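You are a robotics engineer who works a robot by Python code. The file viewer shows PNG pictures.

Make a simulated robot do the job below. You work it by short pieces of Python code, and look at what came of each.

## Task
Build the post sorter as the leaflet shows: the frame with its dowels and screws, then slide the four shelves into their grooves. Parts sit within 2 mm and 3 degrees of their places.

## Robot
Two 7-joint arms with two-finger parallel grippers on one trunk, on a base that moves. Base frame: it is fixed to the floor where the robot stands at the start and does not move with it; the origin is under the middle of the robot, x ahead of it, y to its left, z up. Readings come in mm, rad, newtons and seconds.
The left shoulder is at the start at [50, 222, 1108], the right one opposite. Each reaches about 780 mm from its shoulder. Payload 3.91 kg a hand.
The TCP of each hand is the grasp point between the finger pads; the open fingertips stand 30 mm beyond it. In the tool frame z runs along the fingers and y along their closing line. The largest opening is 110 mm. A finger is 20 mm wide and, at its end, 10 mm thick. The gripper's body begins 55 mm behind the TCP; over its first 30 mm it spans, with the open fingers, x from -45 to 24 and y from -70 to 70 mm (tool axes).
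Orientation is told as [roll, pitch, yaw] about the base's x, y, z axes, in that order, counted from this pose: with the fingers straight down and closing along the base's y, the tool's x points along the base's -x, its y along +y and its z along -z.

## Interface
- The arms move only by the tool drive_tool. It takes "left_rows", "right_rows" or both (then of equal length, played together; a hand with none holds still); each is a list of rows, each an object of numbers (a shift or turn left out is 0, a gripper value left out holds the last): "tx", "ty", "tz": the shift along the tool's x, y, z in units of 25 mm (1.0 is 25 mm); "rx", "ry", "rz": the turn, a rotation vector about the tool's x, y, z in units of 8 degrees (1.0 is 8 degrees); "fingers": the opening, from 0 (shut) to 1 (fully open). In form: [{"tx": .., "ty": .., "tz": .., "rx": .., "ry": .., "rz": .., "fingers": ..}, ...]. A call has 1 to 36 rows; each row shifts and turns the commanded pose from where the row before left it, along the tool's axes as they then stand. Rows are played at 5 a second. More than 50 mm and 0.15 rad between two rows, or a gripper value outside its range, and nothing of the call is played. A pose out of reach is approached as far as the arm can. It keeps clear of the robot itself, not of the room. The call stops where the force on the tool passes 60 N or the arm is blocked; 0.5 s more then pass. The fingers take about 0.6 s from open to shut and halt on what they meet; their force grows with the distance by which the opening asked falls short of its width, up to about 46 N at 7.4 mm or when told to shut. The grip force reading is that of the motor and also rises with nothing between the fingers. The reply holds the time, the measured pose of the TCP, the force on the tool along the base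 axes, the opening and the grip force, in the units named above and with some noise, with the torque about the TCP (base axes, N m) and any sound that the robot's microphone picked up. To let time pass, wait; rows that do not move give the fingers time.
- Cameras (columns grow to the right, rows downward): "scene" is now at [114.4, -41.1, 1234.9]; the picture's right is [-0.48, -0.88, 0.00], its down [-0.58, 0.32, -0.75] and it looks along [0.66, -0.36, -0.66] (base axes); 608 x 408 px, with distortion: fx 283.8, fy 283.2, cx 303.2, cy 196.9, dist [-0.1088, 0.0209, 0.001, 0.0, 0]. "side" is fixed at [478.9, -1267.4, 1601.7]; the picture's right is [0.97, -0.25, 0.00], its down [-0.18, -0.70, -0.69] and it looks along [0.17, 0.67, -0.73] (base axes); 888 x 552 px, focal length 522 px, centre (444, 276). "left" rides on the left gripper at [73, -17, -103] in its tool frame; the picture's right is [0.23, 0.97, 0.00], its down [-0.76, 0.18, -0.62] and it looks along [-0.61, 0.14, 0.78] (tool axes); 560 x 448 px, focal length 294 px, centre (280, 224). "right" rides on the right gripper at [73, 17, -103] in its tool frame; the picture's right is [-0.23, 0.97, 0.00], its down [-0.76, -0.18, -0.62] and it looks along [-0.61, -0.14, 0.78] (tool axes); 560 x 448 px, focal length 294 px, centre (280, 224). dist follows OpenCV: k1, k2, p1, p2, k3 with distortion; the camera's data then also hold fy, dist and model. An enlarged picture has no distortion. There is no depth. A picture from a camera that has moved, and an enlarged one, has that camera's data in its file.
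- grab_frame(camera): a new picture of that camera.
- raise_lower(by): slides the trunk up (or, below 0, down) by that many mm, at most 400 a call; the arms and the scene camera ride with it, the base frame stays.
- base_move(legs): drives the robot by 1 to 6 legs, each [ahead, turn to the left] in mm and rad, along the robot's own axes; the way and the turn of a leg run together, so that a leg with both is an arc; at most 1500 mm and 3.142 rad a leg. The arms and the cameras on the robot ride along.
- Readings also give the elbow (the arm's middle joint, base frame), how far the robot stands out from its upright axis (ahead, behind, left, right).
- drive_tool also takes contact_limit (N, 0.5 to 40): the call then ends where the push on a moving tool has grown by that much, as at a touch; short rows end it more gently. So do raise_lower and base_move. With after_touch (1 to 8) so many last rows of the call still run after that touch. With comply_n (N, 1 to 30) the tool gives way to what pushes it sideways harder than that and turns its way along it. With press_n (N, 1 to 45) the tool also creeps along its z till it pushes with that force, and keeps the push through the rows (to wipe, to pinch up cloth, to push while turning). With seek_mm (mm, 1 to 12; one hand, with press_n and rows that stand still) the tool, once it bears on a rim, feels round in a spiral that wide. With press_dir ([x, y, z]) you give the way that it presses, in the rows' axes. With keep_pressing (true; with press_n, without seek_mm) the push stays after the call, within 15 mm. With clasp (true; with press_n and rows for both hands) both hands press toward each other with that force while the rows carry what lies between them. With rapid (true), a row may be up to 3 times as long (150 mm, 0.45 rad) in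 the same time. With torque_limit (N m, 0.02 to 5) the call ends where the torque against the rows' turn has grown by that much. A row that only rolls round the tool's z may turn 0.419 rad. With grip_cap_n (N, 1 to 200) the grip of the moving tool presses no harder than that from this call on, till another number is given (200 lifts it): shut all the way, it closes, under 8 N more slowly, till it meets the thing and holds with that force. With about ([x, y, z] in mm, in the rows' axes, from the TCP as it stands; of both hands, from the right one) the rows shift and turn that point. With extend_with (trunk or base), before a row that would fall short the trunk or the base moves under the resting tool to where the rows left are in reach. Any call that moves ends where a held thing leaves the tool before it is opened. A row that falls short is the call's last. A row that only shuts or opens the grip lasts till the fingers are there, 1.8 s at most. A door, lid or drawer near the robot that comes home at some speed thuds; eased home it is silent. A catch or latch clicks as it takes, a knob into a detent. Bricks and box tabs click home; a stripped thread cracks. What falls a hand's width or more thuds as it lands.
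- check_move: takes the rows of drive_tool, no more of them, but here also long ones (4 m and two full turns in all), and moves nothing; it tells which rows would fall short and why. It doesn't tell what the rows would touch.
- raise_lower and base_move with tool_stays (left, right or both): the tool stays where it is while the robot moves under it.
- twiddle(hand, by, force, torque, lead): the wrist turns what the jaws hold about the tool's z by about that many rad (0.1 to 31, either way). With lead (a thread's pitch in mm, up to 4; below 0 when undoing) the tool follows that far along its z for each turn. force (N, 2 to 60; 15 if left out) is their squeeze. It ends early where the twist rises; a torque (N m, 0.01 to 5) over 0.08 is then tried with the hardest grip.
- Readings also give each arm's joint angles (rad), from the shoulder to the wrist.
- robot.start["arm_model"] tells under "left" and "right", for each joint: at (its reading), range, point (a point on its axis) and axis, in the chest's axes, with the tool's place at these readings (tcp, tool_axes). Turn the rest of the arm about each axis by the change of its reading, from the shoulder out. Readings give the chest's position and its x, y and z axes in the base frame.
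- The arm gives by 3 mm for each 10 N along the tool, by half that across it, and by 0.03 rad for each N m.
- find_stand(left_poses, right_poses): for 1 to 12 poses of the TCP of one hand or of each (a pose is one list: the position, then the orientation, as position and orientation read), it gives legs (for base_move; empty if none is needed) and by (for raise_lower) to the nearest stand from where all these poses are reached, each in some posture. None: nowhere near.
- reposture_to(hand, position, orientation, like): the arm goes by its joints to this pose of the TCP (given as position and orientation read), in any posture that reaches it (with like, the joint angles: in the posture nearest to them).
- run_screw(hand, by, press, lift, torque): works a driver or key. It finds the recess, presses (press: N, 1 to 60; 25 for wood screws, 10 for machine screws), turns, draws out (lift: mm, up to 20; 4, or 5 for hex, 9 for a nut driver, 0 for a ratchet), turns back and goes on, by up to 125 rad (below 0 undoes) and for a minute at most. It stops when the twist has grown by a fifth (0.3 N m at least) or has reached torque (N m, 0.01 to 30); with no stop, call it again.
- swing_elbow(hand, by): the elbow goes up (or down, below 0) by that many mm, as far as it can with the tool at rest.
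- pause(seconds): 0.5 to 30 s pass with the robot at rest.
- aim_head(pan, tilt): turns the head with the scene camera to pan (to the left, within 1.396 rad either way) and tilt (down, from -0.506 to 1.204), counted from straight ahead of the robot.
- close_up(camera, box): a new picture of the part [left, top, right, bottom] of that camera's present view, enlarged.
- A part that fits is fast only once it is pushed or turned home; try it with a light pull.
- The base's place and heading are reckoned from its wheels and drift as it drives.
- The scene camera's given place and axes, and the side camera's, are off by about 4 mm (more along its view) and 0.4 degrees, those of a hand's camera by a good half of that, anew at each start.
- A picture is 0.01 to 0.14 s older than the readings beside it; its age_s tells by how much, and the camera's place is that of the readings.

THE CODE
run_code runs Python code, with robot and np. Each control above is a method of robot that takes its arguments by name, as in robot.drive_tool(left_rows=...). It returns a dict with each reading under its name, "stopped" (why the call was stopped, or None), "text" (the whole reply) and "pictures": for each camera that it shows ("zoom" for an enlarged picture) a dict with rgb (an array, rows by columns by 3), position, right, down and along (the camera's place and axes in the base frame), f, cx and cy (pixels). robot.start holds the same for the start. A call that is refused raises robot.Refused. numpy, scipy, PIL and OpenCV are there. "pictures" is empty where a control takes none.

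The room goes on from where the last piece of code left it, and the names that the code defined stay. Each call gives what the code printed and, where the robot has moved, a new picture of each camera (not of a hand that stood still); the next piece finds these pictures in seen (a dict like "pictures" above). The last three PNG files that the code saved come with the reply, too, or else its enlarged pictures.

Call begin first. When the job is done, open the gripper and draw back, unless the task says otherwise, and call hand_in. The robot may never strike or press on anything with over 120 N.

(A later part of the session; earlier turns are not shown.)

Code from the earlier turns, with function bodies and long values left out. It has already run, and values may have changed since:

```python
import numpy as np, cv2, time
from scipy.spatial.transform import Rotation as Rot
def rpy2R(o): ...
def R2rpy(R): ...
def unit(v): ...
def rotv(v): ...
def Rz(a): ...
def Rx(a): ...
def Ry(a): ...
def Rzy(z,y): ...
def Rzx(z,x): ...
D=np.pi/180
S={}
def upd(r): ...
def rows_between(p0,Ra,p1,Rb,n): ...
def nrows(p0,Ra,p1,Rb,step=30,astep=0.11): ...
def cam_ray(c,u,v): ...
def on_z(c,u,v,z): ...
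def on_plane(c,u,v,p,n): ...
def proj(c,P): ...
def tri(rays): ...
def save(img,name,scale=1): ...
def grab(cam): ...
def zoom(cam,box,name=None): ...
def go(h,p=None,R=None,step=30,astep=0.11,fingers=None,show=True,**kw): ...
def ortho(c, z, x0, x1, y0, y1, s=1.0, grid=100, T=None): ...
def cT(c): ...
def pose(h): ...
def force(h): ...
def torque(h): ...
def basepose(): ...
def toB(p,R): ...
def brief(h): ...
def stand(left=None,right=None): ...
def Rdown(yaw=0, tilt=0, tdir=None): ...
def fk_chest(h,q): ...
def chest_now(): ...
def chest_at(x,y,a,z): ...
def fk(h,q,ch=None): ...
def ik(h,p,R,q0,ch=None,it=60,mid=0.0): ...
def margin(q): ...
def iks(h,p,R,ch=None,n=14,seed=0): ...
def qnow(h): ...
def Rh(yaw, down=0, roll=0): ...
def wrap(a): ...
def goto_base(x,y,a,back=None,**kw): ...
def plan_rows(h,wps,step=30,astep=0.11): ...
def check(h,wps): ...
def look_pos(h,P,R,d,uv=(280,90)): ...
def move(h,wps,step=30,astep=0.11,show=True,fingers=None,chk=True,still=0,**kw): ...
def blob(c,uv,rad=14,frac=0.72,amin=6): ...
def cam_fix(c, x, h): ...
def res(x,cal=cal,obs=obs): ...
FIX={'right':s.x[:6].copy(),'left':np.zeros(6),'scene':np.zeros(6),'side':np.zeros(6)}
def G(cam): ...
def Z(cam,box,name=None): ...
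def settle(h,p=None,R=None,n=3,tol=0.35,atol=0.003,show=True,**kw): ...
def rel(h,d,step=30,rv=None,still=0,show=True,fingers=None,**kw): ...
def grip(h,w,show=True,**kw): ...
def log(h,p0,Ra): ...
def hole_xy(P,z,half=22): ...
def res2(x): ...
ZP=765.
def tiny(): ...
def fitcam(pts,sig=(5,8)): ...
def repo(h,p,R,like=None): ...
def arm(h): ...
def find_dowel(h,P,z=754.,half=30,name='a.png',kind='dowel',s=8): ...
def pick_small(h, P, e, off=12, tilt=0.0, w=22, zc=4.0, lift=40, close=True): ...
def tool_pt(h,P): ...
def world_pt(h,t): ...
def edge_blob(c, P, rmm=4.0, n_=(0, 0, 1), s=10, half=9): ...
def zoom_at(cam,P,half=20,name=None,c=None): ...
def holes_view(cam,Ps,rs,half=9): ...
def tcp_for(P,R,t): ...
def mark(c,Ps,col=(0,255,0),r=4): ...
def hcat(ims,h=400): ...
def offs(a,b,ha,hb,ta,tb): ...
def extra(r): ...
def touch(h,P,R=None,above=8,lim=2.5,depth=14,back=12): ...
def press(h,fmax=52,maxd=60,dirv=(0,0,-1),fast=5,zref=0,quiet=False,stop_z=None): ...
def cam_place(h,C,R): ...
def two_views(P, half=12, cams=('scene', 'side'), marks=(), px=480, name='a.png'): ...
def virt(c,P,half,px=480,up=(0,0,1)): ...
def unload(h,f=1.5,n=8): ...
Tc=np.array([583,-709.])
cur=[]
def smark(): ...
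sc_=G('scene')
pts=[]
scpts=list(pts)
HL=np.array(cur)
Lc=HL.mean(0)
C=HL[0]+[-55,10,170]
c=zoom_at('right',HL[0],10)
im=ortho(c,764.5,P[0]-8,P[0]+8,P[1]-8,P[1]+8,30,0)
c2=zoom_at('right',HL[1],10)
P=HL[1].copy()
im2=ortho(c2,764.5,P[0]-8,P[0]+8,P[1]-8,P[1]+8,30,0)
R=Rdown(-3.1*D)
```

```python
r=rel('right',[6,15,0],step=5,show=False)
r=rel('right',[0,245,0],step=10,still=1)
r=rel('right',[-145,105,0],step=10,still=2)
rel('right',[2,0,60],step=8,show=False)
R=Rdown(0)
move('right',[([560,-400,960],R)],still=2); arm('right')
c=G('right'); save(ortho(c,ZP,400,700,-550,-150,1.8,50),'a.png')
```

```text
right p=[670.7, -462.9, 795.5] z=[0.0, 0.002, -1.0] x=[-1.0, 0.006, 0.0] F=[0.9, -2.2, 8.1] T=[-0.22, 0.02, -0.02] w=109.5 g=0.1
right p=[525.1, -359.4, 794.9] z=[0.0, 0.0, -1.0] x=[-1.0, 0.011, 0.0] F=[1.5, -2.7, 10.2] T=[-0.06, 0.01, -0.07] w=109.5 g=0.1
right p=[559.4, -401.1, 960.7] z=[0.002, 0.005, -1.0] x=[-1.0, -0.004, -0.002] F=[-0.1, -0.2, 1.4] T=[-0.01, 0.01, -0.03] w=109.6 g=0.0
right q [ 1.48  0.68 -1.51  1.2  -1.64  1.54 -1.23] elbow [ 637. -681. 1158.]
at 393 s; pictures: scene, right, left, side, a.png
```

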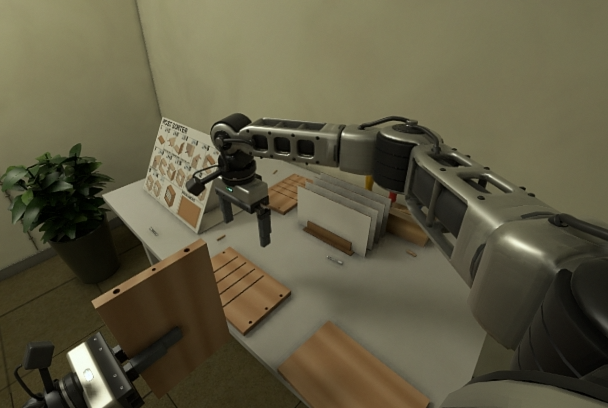

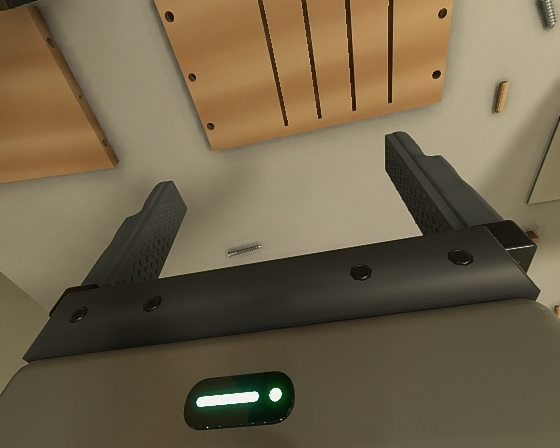

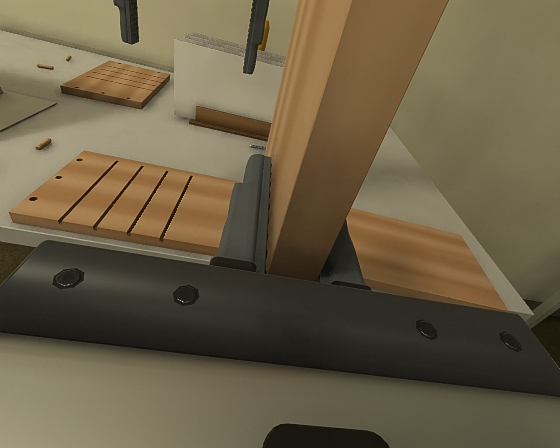

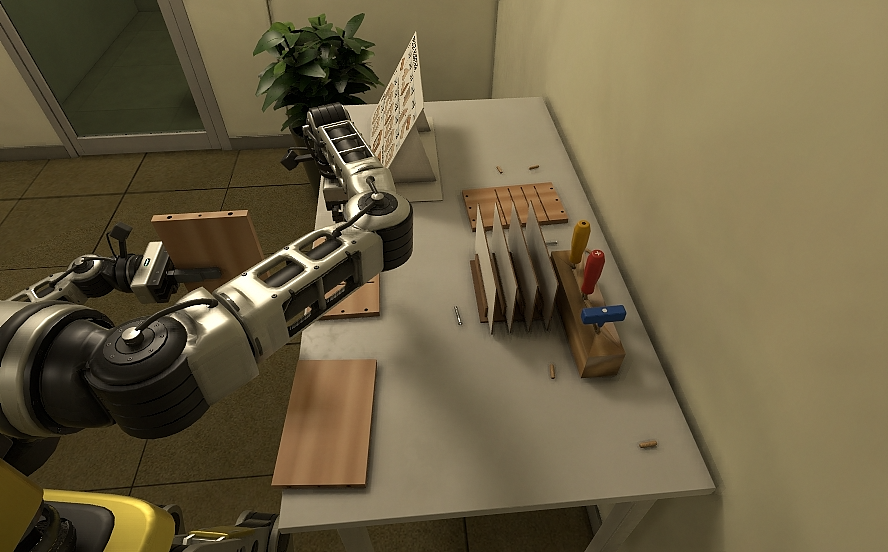

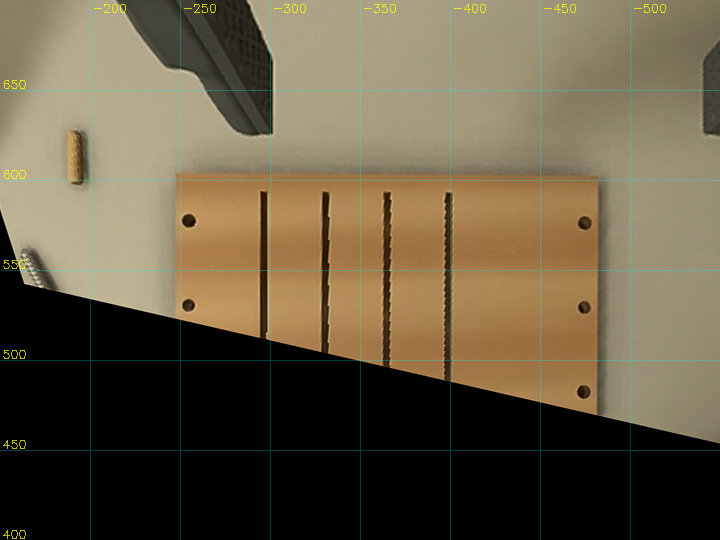

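```python
move('right',[([680,-620,1000],Rdown(0))],show=False)
move('left',[([290,-540,950],Rh(0))],show=False)
r=upd(robot.base_move(legs=[[0,8*D],[110,0]])); print(r['stopped'],np.round(basepose(),3))
r=upd(robot.raise_lower(by=-40,tool_stays='both')); print(r['stopped'],S['chest position'])
HLb=[np.array([x,-474.3,764.7]) for x in (482.5,529.3,576.3)]
R=Rdown(-20*D); p=look_pos('right',HLb[1],R,240,(280,90)); print(p)
move('right',[(p,R)],still=2); arm('right')
o,im=holes_view('right',HLb,[4,3.5,4],half=10); save(im,'a.png')
HLb=[q[2] for q in o]
r=upd(robot.aim_head(pan=-0.7,tilt=0.8))
```

```text
None [ 206.15 -790.95    1.54]
None [72.4, -812.5, 1139.8]
[ 542.36 -484.03  895.46]
right p=[542.0, -486.0, 895.5] z=[-0.002, 0.003, -1.0] x=[-0.941, 0.339, 0.003] F=[0.0, -0.7, 0.3] T=[-0.04, 0.01, -0.05] w=109.6 g=0.0
right q [ 1.36  1.46 -1.56  2.24 -1.71  1.43 -0.47] elbow [ 725. -706. 1130.]
   right [ 483.2 -475.9  764.7] 3.8 0.05
   right [ 530.  -476.2  764.7] 3.5 0.05
   right [ 576.9 -476.5  764.7] 3.8 0.05
at 402 s; pictures: scene, right, left, side, a.png
```

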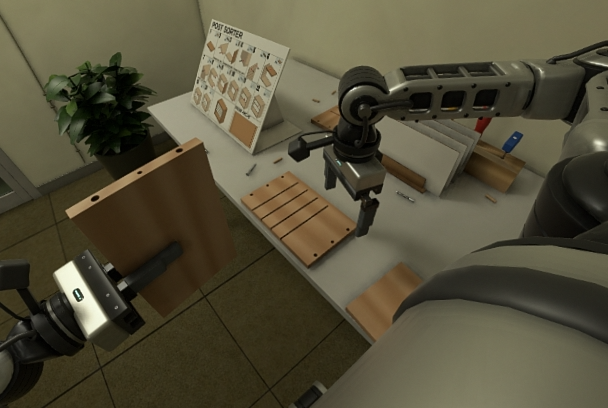

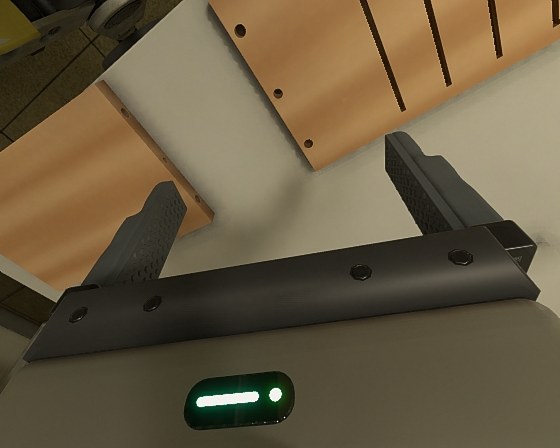

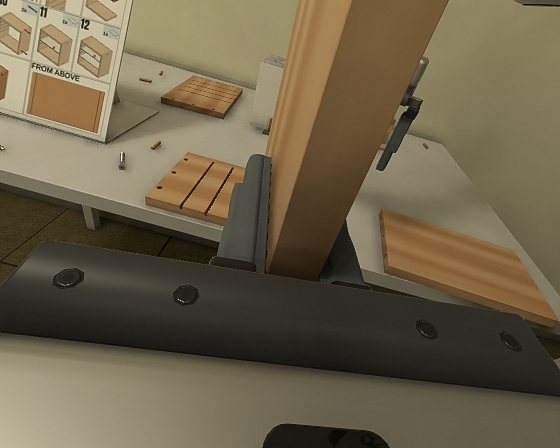

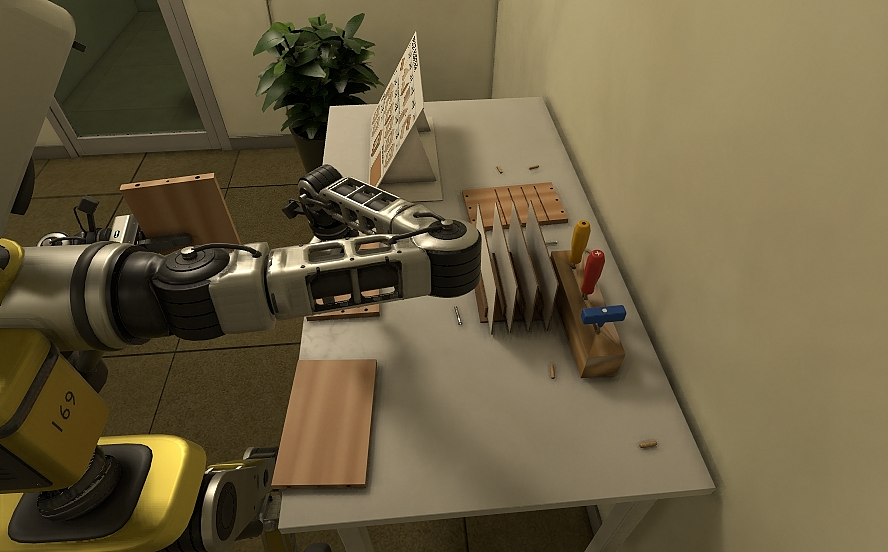

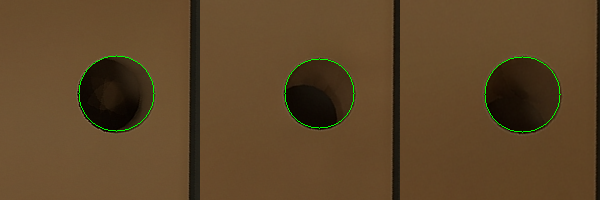

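```python
Rv=Rh(135*D,15*D); pv=look_pos('right',HLb[1]+[0,0,5],Rv,290,(280,85)); print(pv)
move('right',[([700,-620,950],Rdown(-40*D)),([680,-620,900],Rh(135*D,45*D)),(pv,Rv)],still=2); arm('right')
yawL=np.arctan2(HLb[2][1]-HLb[0][1],HLb[2][0]-HLb[0][0]); Rb_=Rh(yawL)
DW=[np.array([-118.3-8.2,0,-16.1]),np.array([-118.3-8.2,0,77.8])]
tp=tcp_for(HLb[0]+[0,0,5],Rb_,DW[0]); print(tp)
move('left',[([400,-470,940],Rb_),(tp+[0,0,25],Rb_)],step=20); arm('left')
settle('left',tp,Rb_,n=4,tol=0.8,atol=0.004)
def pair(cam,Ps,half=16,px=480,marks=()):
    c=G(cam); out=[]
    for P in Ps:
        out.append(virt(zoom_at(cam,P,half*1.3,c=c),P,half,px))
    return out
vs=pair('right',[HLb[0]+[0,0,4],HLb[2]+[0,0,4]]); ws=pair('scene',[HLb[0]+[0,0,4],HLb[2]+[0,0,4]])
save(np.vstack([np.hstack([v['rgb'] for v in vs]),np.hstack([v['rgb'] for v in ws])]),'a.png')
```

```text
[ 652.5  -602.68  808.98]
right p=[652.9, -603.1, 808.3] z=[-0.684, 0.681, -0.261] x=[-0.184, 0.184, 0.965] F=[-0.1, 1.4, -0.9] T=[0.01, -0.01, 0.0] w=109.6 g=0.1
right q [ 2.16  2.43 -2.52  1.51 -0.62  1.3  -2.03] elbow [ 627. -924. 1002.]
[ 499.3 -476.   896.2]
left p=[496.4, -476.7, 921.0] z=[1.0, -0.006, 0.0] x=[-0.0, 0.001, 1.0] F=[0.2, 0.3, -4.1] T=[0.0, 0.11, 0.02] w=14.8 g=46.1
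left q [ 0.55 -0.1  -1.18  1.44 -1.56  0.37 -1.09] elbow [  37. -574.  893.]
settled 3 err [0.08 0.46 0.5 ] 0.0034
at 413 s; pictures: scene, right, left, side, a.png
```

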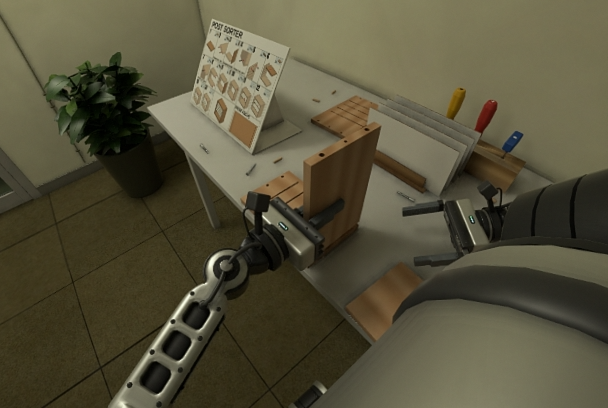

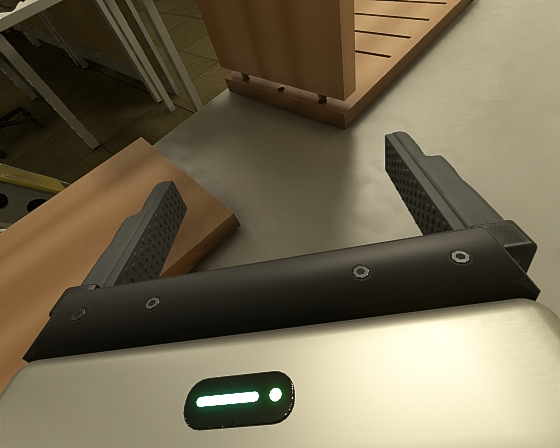

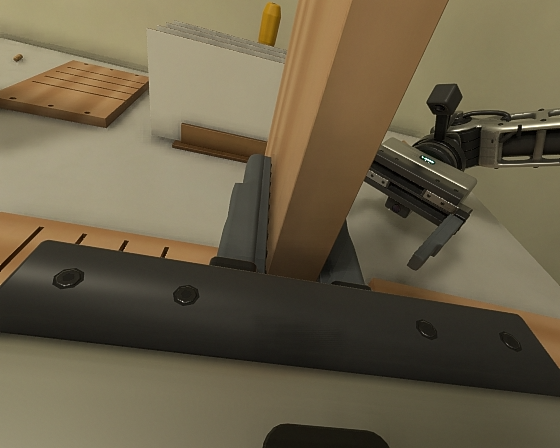

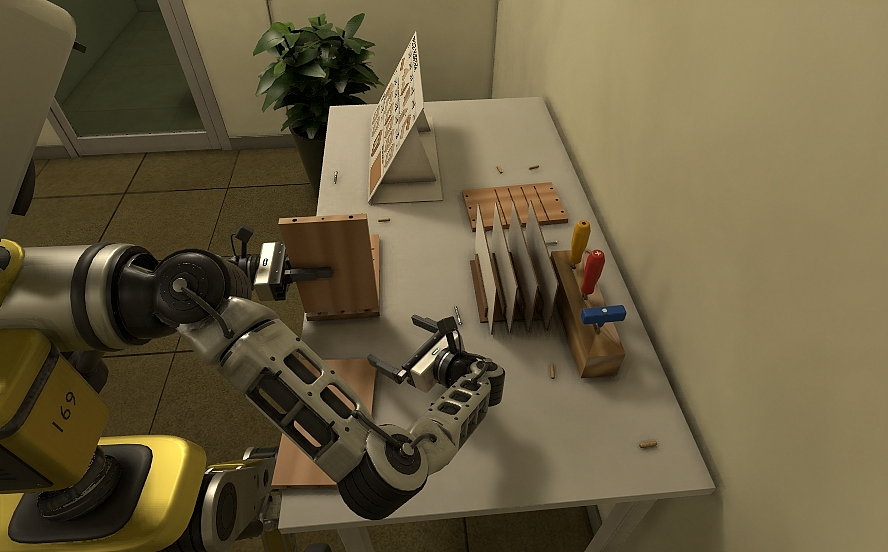

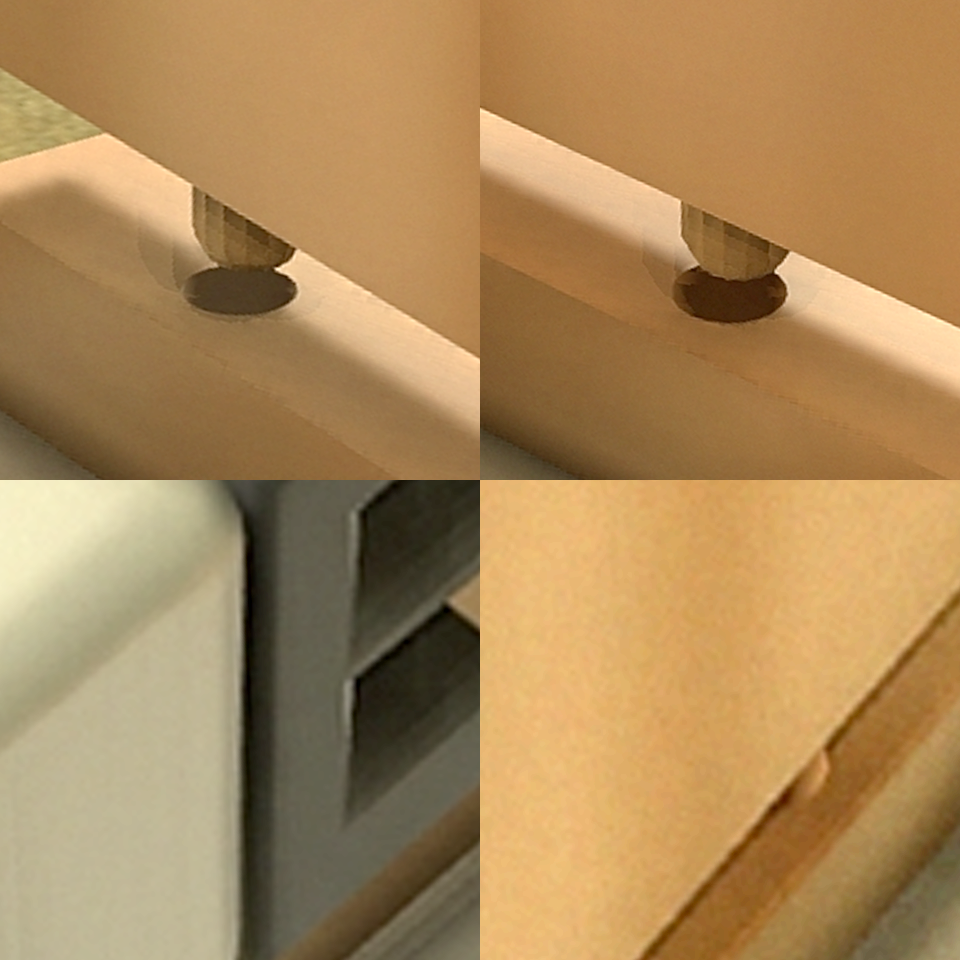

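```python
ws=pair('side',[HLb[0]+[0,0,4],HLb[2]+[0,0,4]],half=20); 
save(np.hstack([v['rgb'] for v in ws]),'a.png'); print([ (v['right'],v['along']) for v in vs+ws])
```

```text
[(array([ 0.58,  0.82, -0.  ]), array([-0.74,  0.52, -0.43])), (array([ 0.76,  0.65, -0.  ]), array([-0.56,  0.64, -0.53])), (array([ 0.96,  0.27, -0.  ]), array([-0.18,  0.64, -0.75])), (array([ 0.99,  0.14, -0.  ]), array([-0.09,  0.65, -0.76]))]
at 413 s; pictures: a.png
```

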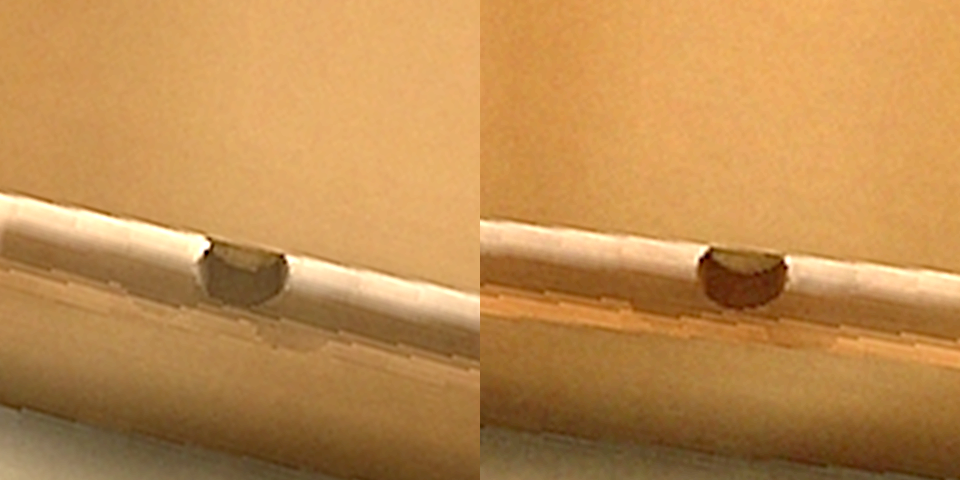

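```python
z0=pose('left')[0][2]
r=rel('left',[0,0,-12],step=1,contact_limit=6)
print('down',pose('left')[0][2]-z0)
vs=pair('right',[HLb[0]+[0,0,4],HLb[2]+[0,0,4]],px=400); save(np.hstack([v['rgb'] for v in vs]),'a.png')
```

```text
STOP stopped in row 9 (left hand): the force on the tool changed by as much as was asked; the commanded pose now lies on the row's line, as far along as the tool got
left p=[498.8, -476.0, 890.6] z=[1.0, -0.007, -0.001] x=[0.001, -0.003, 1.0] F=[-0.1, -0.9, -3.1] T=[-0.06, -0.19, -0.02] w=14.8 g=45.7
down -5.100000000000023
at 415 s; pictures: scene, left, side, a.png
```

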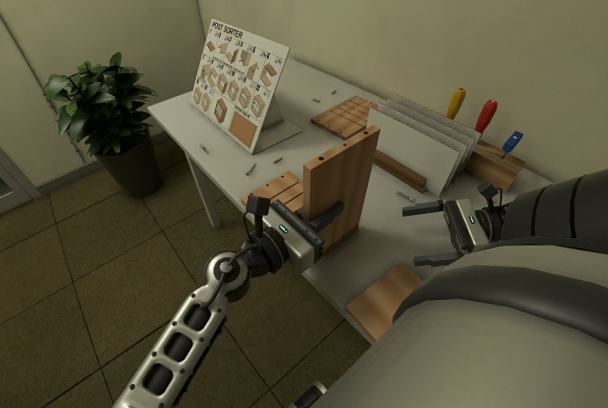

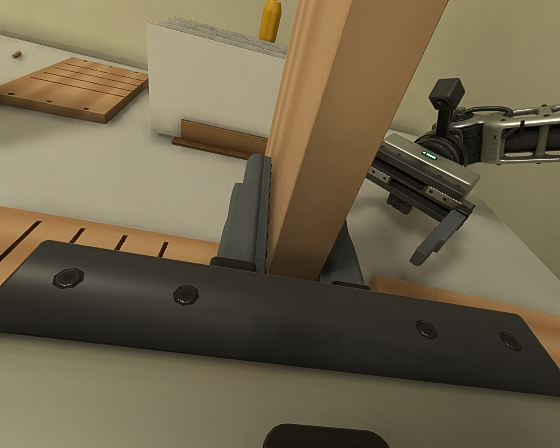

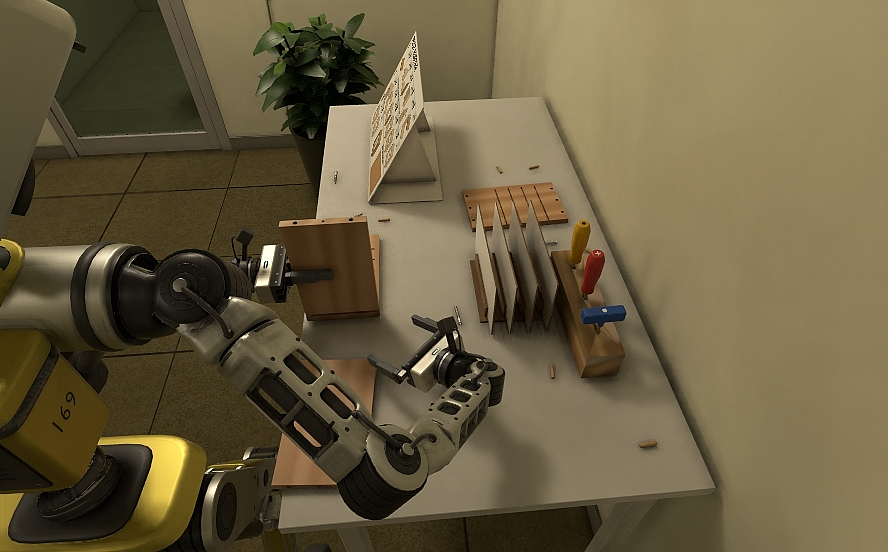

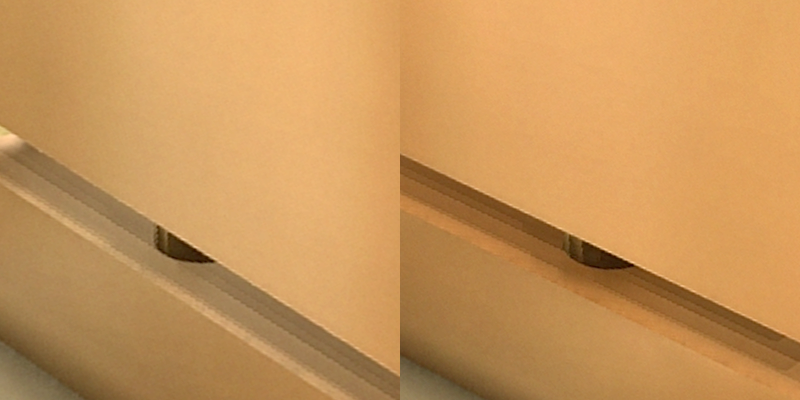

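```python
d=press('left',12,fast=3,zref=z0-5.1); print(brief('left')); unload('left',f=-1.5)
grip('left',20)
vs=pair('right',[HLb[0]+[0,0,4],HLb[2]+[0,0,4]],px=400); save(np.hstack([v['rgb'] for v in vs]),'a.png')
Rp_=Rdown(-40*D); top=np.array([HLb[1][0]+12,HLb[1][1],765+238.4])
wp=[([690,-600,900],Rh(135*D,45*D)),([700,-540,1000],Rh(140*D,70*D)),([660,-480,1065],Rh(140*D,80*D)),(top+[0,0,50],Rp_)]
print(check('right',wp)['text'])
```

```text
press [(-0.1, 2.9), (-1.7, 6.2), (-1.9, 9.6), (-3.0, 12.0)] F [-5.7 -1.7 12. ]
left p=[500.1, -475.7, 887.6] z=[1.0, -0.006, -0.0] x=[0.0, -0.001, 1.0] F=[-5.7, -1.7, 12.0] T=[-0.19, 0.46, 0.07] w=14.8 g=46.2
left p=[498.6, -476.8, 888.5] z=[1.0, -0.006, 0.0] x=[-0.0, -0.001, 1.0] F=[0.1, -0.3, 0.3] T=[-0.03, 0.01, -0.01] w=19.9 g=0.0
every row is in reach
at 423 s; pictures: scene, left, side, a.png
```

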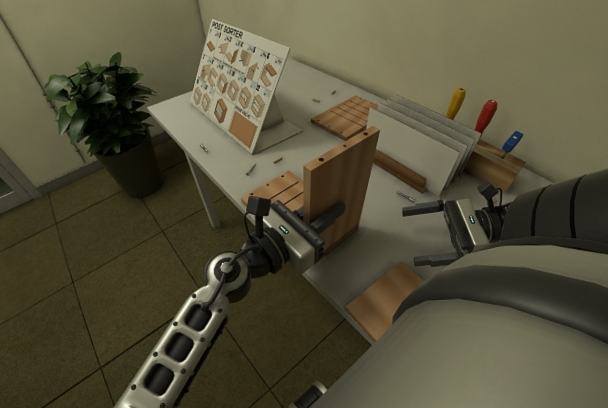

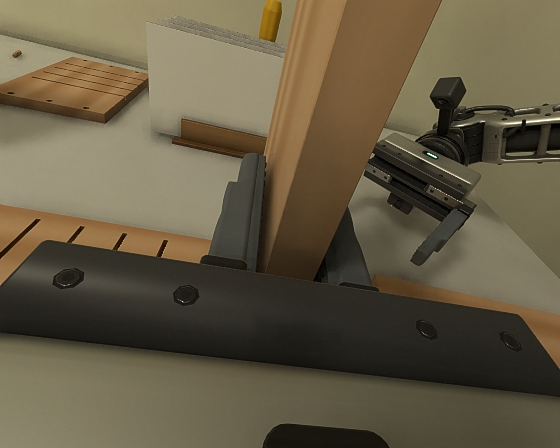

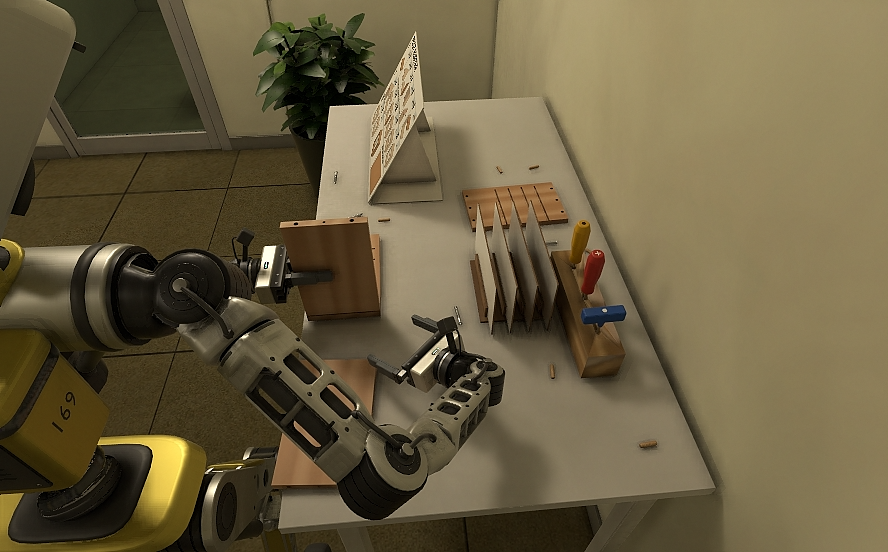

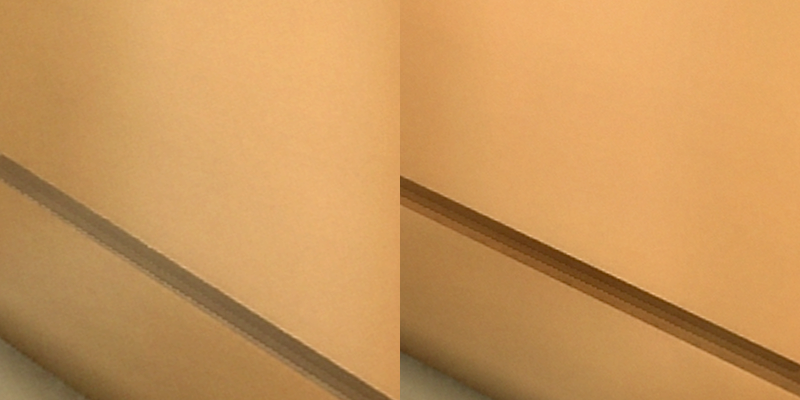

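```python
move('right',wp,fingers=0,still=2); arm('right')
o,im=holes_view('right',[np.array([HLb[0][0],top[1],1006])],[4],half=14); 
top=np.array([HLb[1][0],o[0][2][1],1003.4])
settle('right',top+[0,0,30+10],Rp_,tol=1,atol=0.008)
r=rel('right',[0,0,-14],step=1.5,contact_limit=4,show=False); print('touch',pose('right')[0][2]-30-1003.4)
d=press('right',54,zref=30+1003.4); print(brief('left'))
rel('right',[0,0,d*0.7+15],step=4,show=False)
ws=pair('side',[HLb[0]+[-20,0,0],HLb[2]+[20,0,0]],half=25,px=400); save(np.hstack([v['rgb'] for v in ws]),'a.png')
```

```text
right p=[540.1, -476.3, 1054.0] z=[0.003, 0.001, -1.0] x=[-0.767, 0.641, -0.002] F=[0.6, -0.1, 0.6] T=[0.03, -0.06, -0.01] w=0.0 g=35.7
right q [ 1.35  1.35 -0.93  2.16 -1.37  1.95 -0.07] elbow [ 717. -678. 1134.]
   right [ 483.9 -473.4 1006. ] 3.8 0.05
settled 2 err [-0.43  0.53  0.5 ] 0.0038
STOP stopped in row 6 (right hand): the force on the tool changed by as much as was asked; the commanded pose now lies on the row's line, as far along as the tool got
touch 3.6000000000000227
STOP stopped in row 2 (right hand): the force on the tool passed its limit at 65 N (the readings are from after the stop); the commanded pose is now the measured one
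['stopped in row 2 (right hand): the force on the tool passed its limit at 65 N (the readings are from after the stop); the commanded pose is now the measured one']
press [(3.6, 11.9), (2.7, 19.8), (1.2, 29.1), (1.4, 36.9), (1.3, 45.6), (1.3, 51.0), (0.0, 4.4)] F [-0.7 -1.   4.4]
left p=[499.9, -475.1, 887.5] z=[1.0, -0.001, -0.001] x=[0.001, -0.001, 1.0] F=[0.0, 2.8, -1.7] T=[-0.01, 0.05, 0.03] w=20.0 g=1.2
at 442 s; hardest force stop 65 N; pictures: scene, right, left, side, a.png
```

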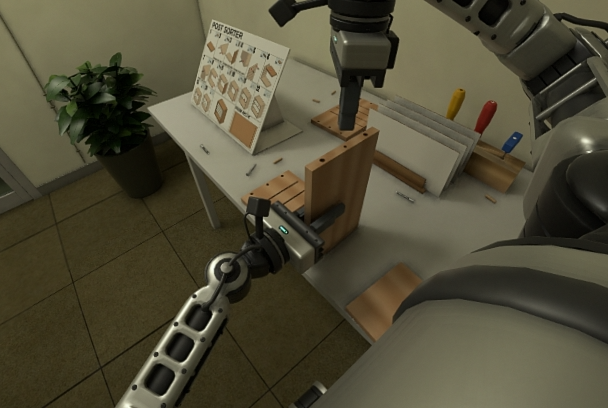

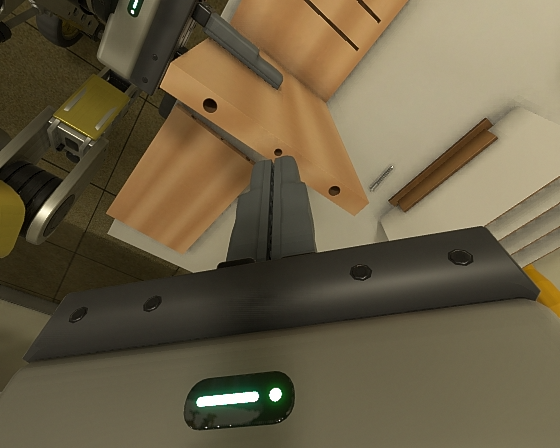

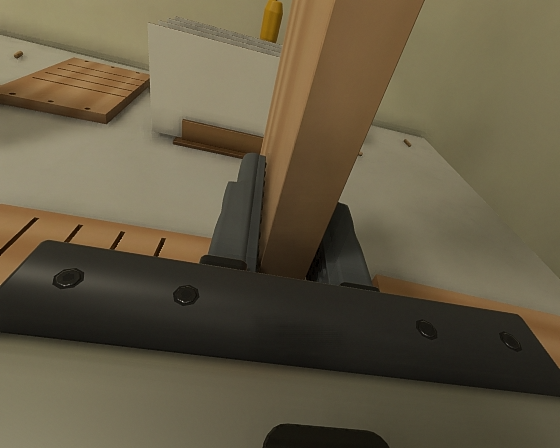

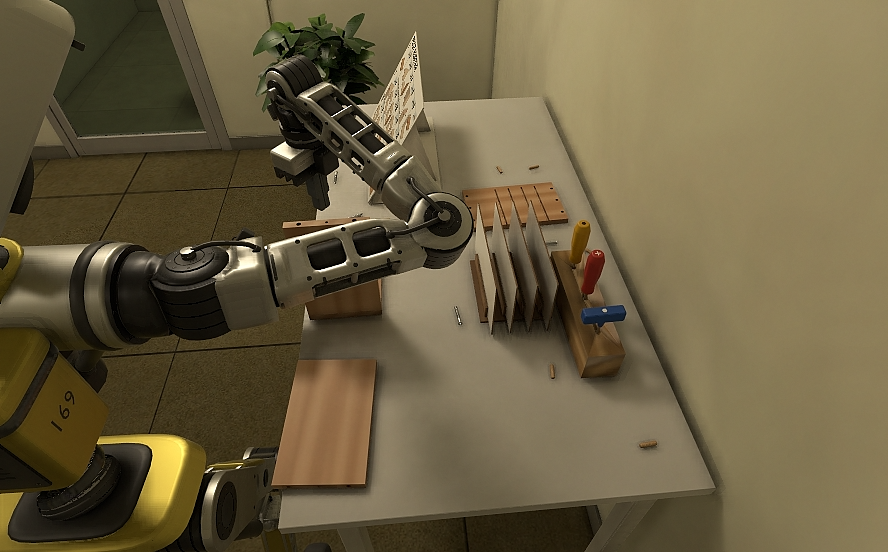

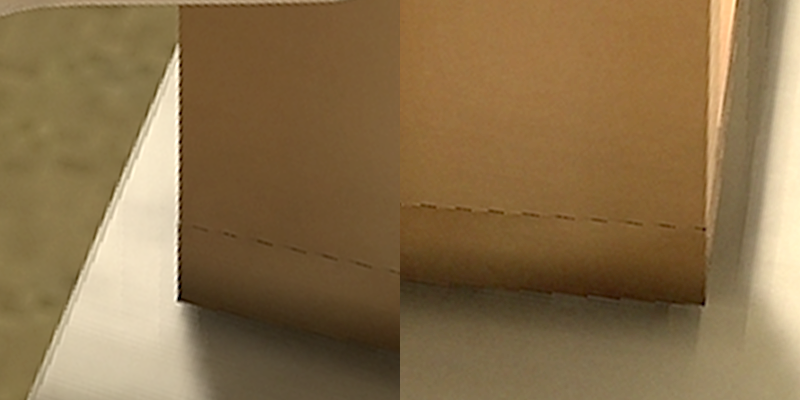

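```python
grip('left',50); rel('left',[-110,0,0],step=15)
R=Rdown(-40*D)
move('right',[([560,-440,1080],R)],still=2)
HBt=[np.array([x,-473.4,1003.4]) for x in (484,531,578)]
o,im=holes_view('right',HBt[:2],[4,2.5],half=10)
move('right',[([560,-290,1050],Rdown(-40*D)),([555,-270,920],Rdown(-30*D))],still=2); arm('right')
HLt=[np.array([x,-256.,764.7]) for x in (484.5,531.5,578.5)]
o2,im2=holes_view('right',HLt,[4,3.5,4],half=10); save(np.hstack([im,im2]),'a.png')
```

```text
left p=[498.9, -476.9, 888.0] z=[1.0, -0.002, 0.001] x=[-0.001, -0.001, 1.0] F=[0.0, -0.3, -0.3] T=[0.02, -0.03, -0.01] w=50.2 g=0.1
left p=[388.4, -474.7, 887.9] z=[1.0, -0.004, 0.002] x=[-0.002, -0.002, 1.0] F=[-0.0, 0.3, 0.1] T=[-0.0, 0.01, 0.01] w=50.2 g=0.0
right p=[560.1, -440.0, 1082.5] z=[0.002, -0.001, -1.0] x=[-0.764, 0.645, -0.002] F=[-0.7, 0.1, -0.2] T=[0.01, -0.05, -0.01] w=0.0 g=0.0
   right [ 488.4 -470.9 1003.4] 3.8 0.05
   right [ 535.1 -470.5 1003.4] 2.5 0.05
right p=[553.7, -270.3, 917.4] z=[-0.002, 0.003, -1.0] x=[-0.865, 0.501, 0.003] F=[-0.5, 0.5, -0.2] T=[-0.01, 0.02, 0.0] w=0.0 g=0.1
right q [ 1.43  0.84 -1.45  1.27 -1.67  1.56 -0.66] elbow [ 644. -543. 1113.]
   right [ 487.9 -247.   764.7] 3.8 0.03
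   right [ 534.9 -247.   764.7] 3.5 0.03
   right [ 582.1 -246.5  764.7] 3.8 0.028
at 449 s; pictures: scene, right, left, side, a.png
```

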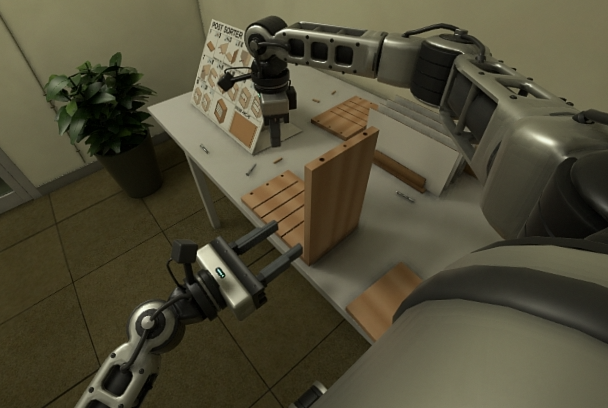

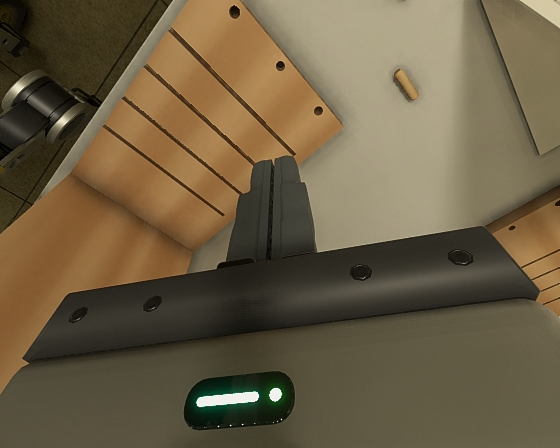

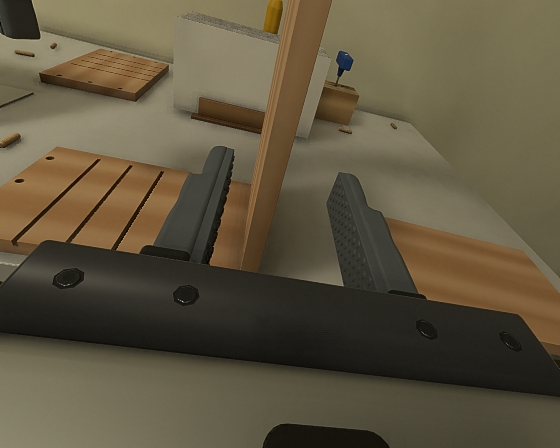

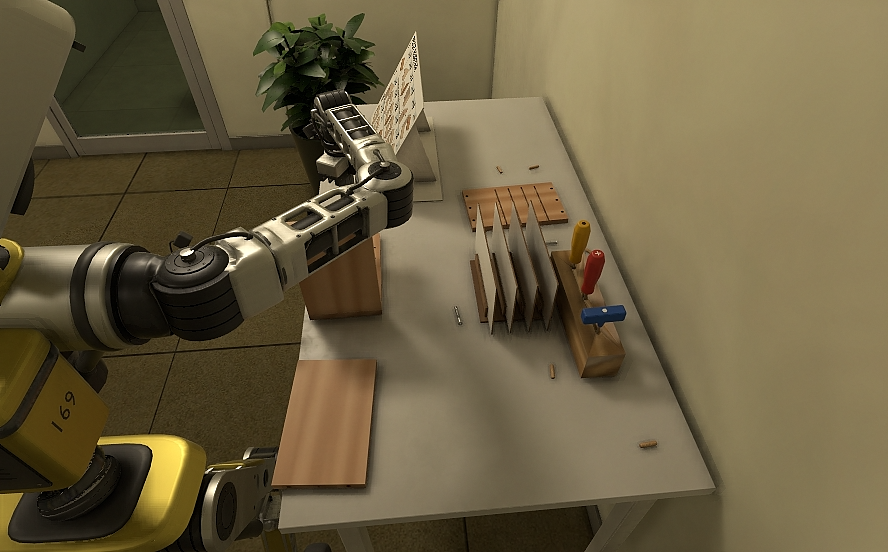

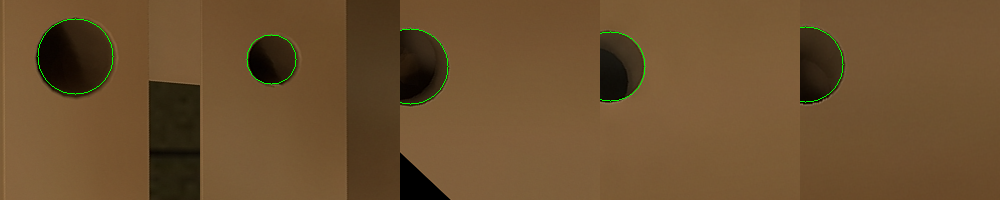

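```python
move('left',[([280,-440,850],Rh(0))],show=False)
R=Rdown(0)
move('right',[([565,-365,860],R),([565,-365,803],R)],fingers=1)
r=rel('right',[0,0,-14],step=1.5,contact_limit=3,show=False); d=press('right',16,zref=795)
r=rel('right',[-62,0,0],step=5,still=2)
rel('right',[2,0,60],step=8,show=False)
move('right',[([530,-320,940],R)],still=2); arm('right')
c=G('right'); save(ortho(c,ZP,380,620,-520,-200,2.2,50),'a.png')
```

```text
right p=[567.3, -363.4, 802.2] z=[-0.001, 0.002, -1.0] x=[-1.0, -0.005, 0.001] F=[-0.3, 0.6, -1.0] T=[0.01, 0.01, -0.01] w=110.0 g=0.1
STOP stopped in row 8 (right hand): the force on the tool changed by as much as was asked; the commanded pose now lies on the row's line, as far along as the tool got
press [(-1.1, 8.9), (-1.1, 15.4)] F [ 0.5 -5.7 15.4]
right p=[507.5, -362.5, 795.8] z=[0.003, 0.0, -1.0] x=[-1.0, -0.005, -0.003] F=[6.0, 0.6, 12.3] T=[-0.19, -0.04, 0.13] w=110.0 g=0.0
right p=[528.7, -321.4, 941.4] z=[-0.002, -0.0, -1.0] x=[-1.0, -0.003, 0.002] F=[0.2, 0.7, 0.1] T=[0.01, 0.03, -0.05] w=110.0 g=0.0
right q [ 1.41  0.97 -1.38  1.59 -1.66  1.63 -1.  ] elbow [ 668. -571. 1114.]
at 463 s; pictures: scene, right, left, side, a.png
```

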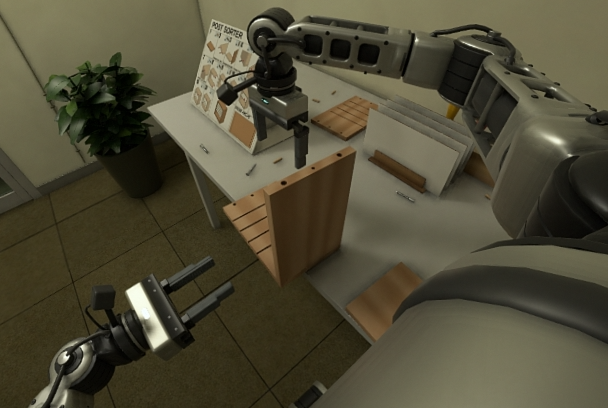

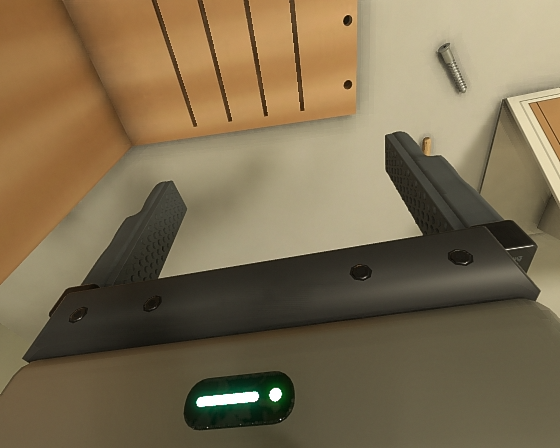

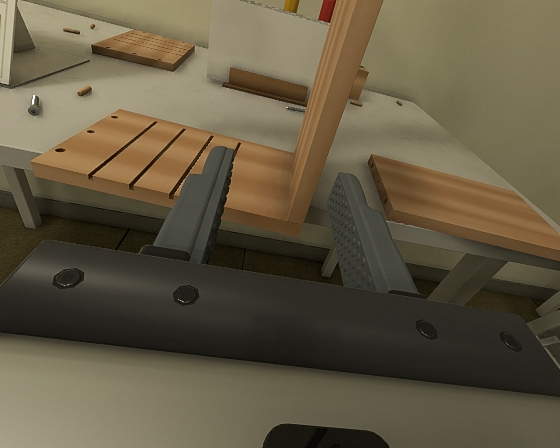

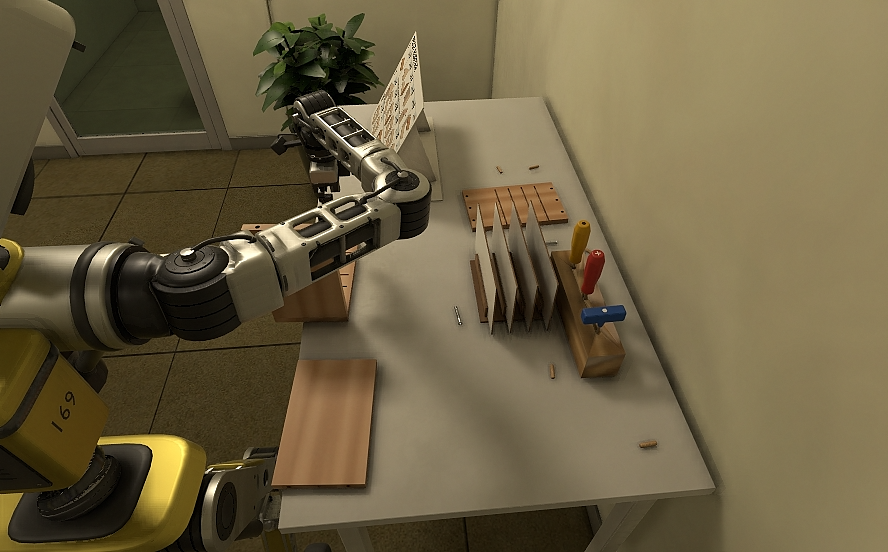

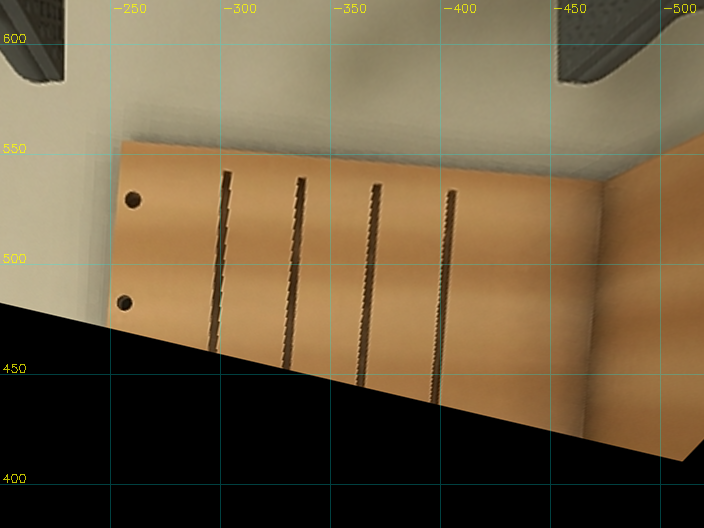

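```python
move('right',[([620,-330,1060],Rdown(0)),([720,-420,1070],Rdown(0)),([760,-700,1040],Rdown(-20*D))]); arm('right')
yL=-4.7*D; Rg=Rh(yL,0,90*D); pg=np.array([415.3,-416.5,757.5])
move('left',[([280,-410,800],Rh(yL,0,45*D)),(pg-80*Rg[:,2],Rg)],fingers=55/110); arm('left')
def flip_wps(r0,r1,y0=0,P=(380,-350,960),th=75*D,Pend=(400,-400,1050)):
    P=np.array(P,float)
    return [(P+[0,0,-40],Rh(y0,10*D,r0)),(P,Rh(0,th,r0)),(P,Rh(0,th,(r0+r1)/2)),(P,Rh(0,th,r1)),((P+Pend)/2+[-20,0,35],Rh(0,th/2,r1)),(Pend,Rh(0,0,r1))]
wp=flip_wps(90*D,-90*D,yL)
print(check('left',[(pg,Rg),(pg+[0,0,50],Rg)]+wp+[([480,-440,996],Rh(0,0,-90*D))])['text'])
def sim(h,wps,q=None,mid=0.05):
    q=qnow(h) if q is None else q
    for p,R in wps:
        p0,Ra=fk(h,q)[:2]; n=nrows(p0,Ra,np.array(p,float),R,40,0.2); rv=Rot.from_matrix(R@Ra.T).as_rotvec()
        for i in range(1,n+1): q,e=ik(h,p0+(np.array(p)-p0)*i/n,rotv(rv*i/n)@Ra,q,it=16,mid=mid)
        print(np.round(p),np.round(q,2),round(e,1),'elbow',np.round(fk(h,q)[2][3]))
    return q
q=sim('left',[(pg,Rg),(pg+[0,0,50],Rg)]+wp)
```

```text
right p=[758.0, -700.8, 1040.8] z=[-0.003, -0.002, -1.0] x=[-0.938, 0.347, 0.002] F=[-0.1, 0.1, 0.1] T=[-0.01, -0.04, -0.02] w=110.0 g=0.0
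right q [ 1.35  2.41 -1.21  2.02 -1.33  1.68 -1.6 ] elbow [ 634. -958. 1198.]
CHECK: left hand would fall short: row 4 (row 4: the arm would meet the robot's body; short by 31.0 mm and 0.349 rad; another posture of the arm reaches the last pose; with extend_with the robot looks for a place from which the rows are in reach)
Traceback (most recent call last):
  File "code67", line 4, in <module>
    move('left',[([280,-410,800],Rh(yL,0,45*D)),(pg-80*Rg[:,2],Rg)],fingers=55/110); arm('left')
    ~~~~^^^^^^^^^^^^^^^^^^^^^^^^^^^^^^^^^^^^^^^^^^^^^^^^^^^^^^^^^^^^^^^^^^^^^^^^^^^
  File "code17", line 20, in move
    if chk!='warn': raise RuntimeError('not reachable')
                    ^^^^^^^^^^^^^^^^^^^^^^^^^^^^^^^^^^^
RuntimeError: not reachable
at 468 s; pictures: scene, right, left, side
```

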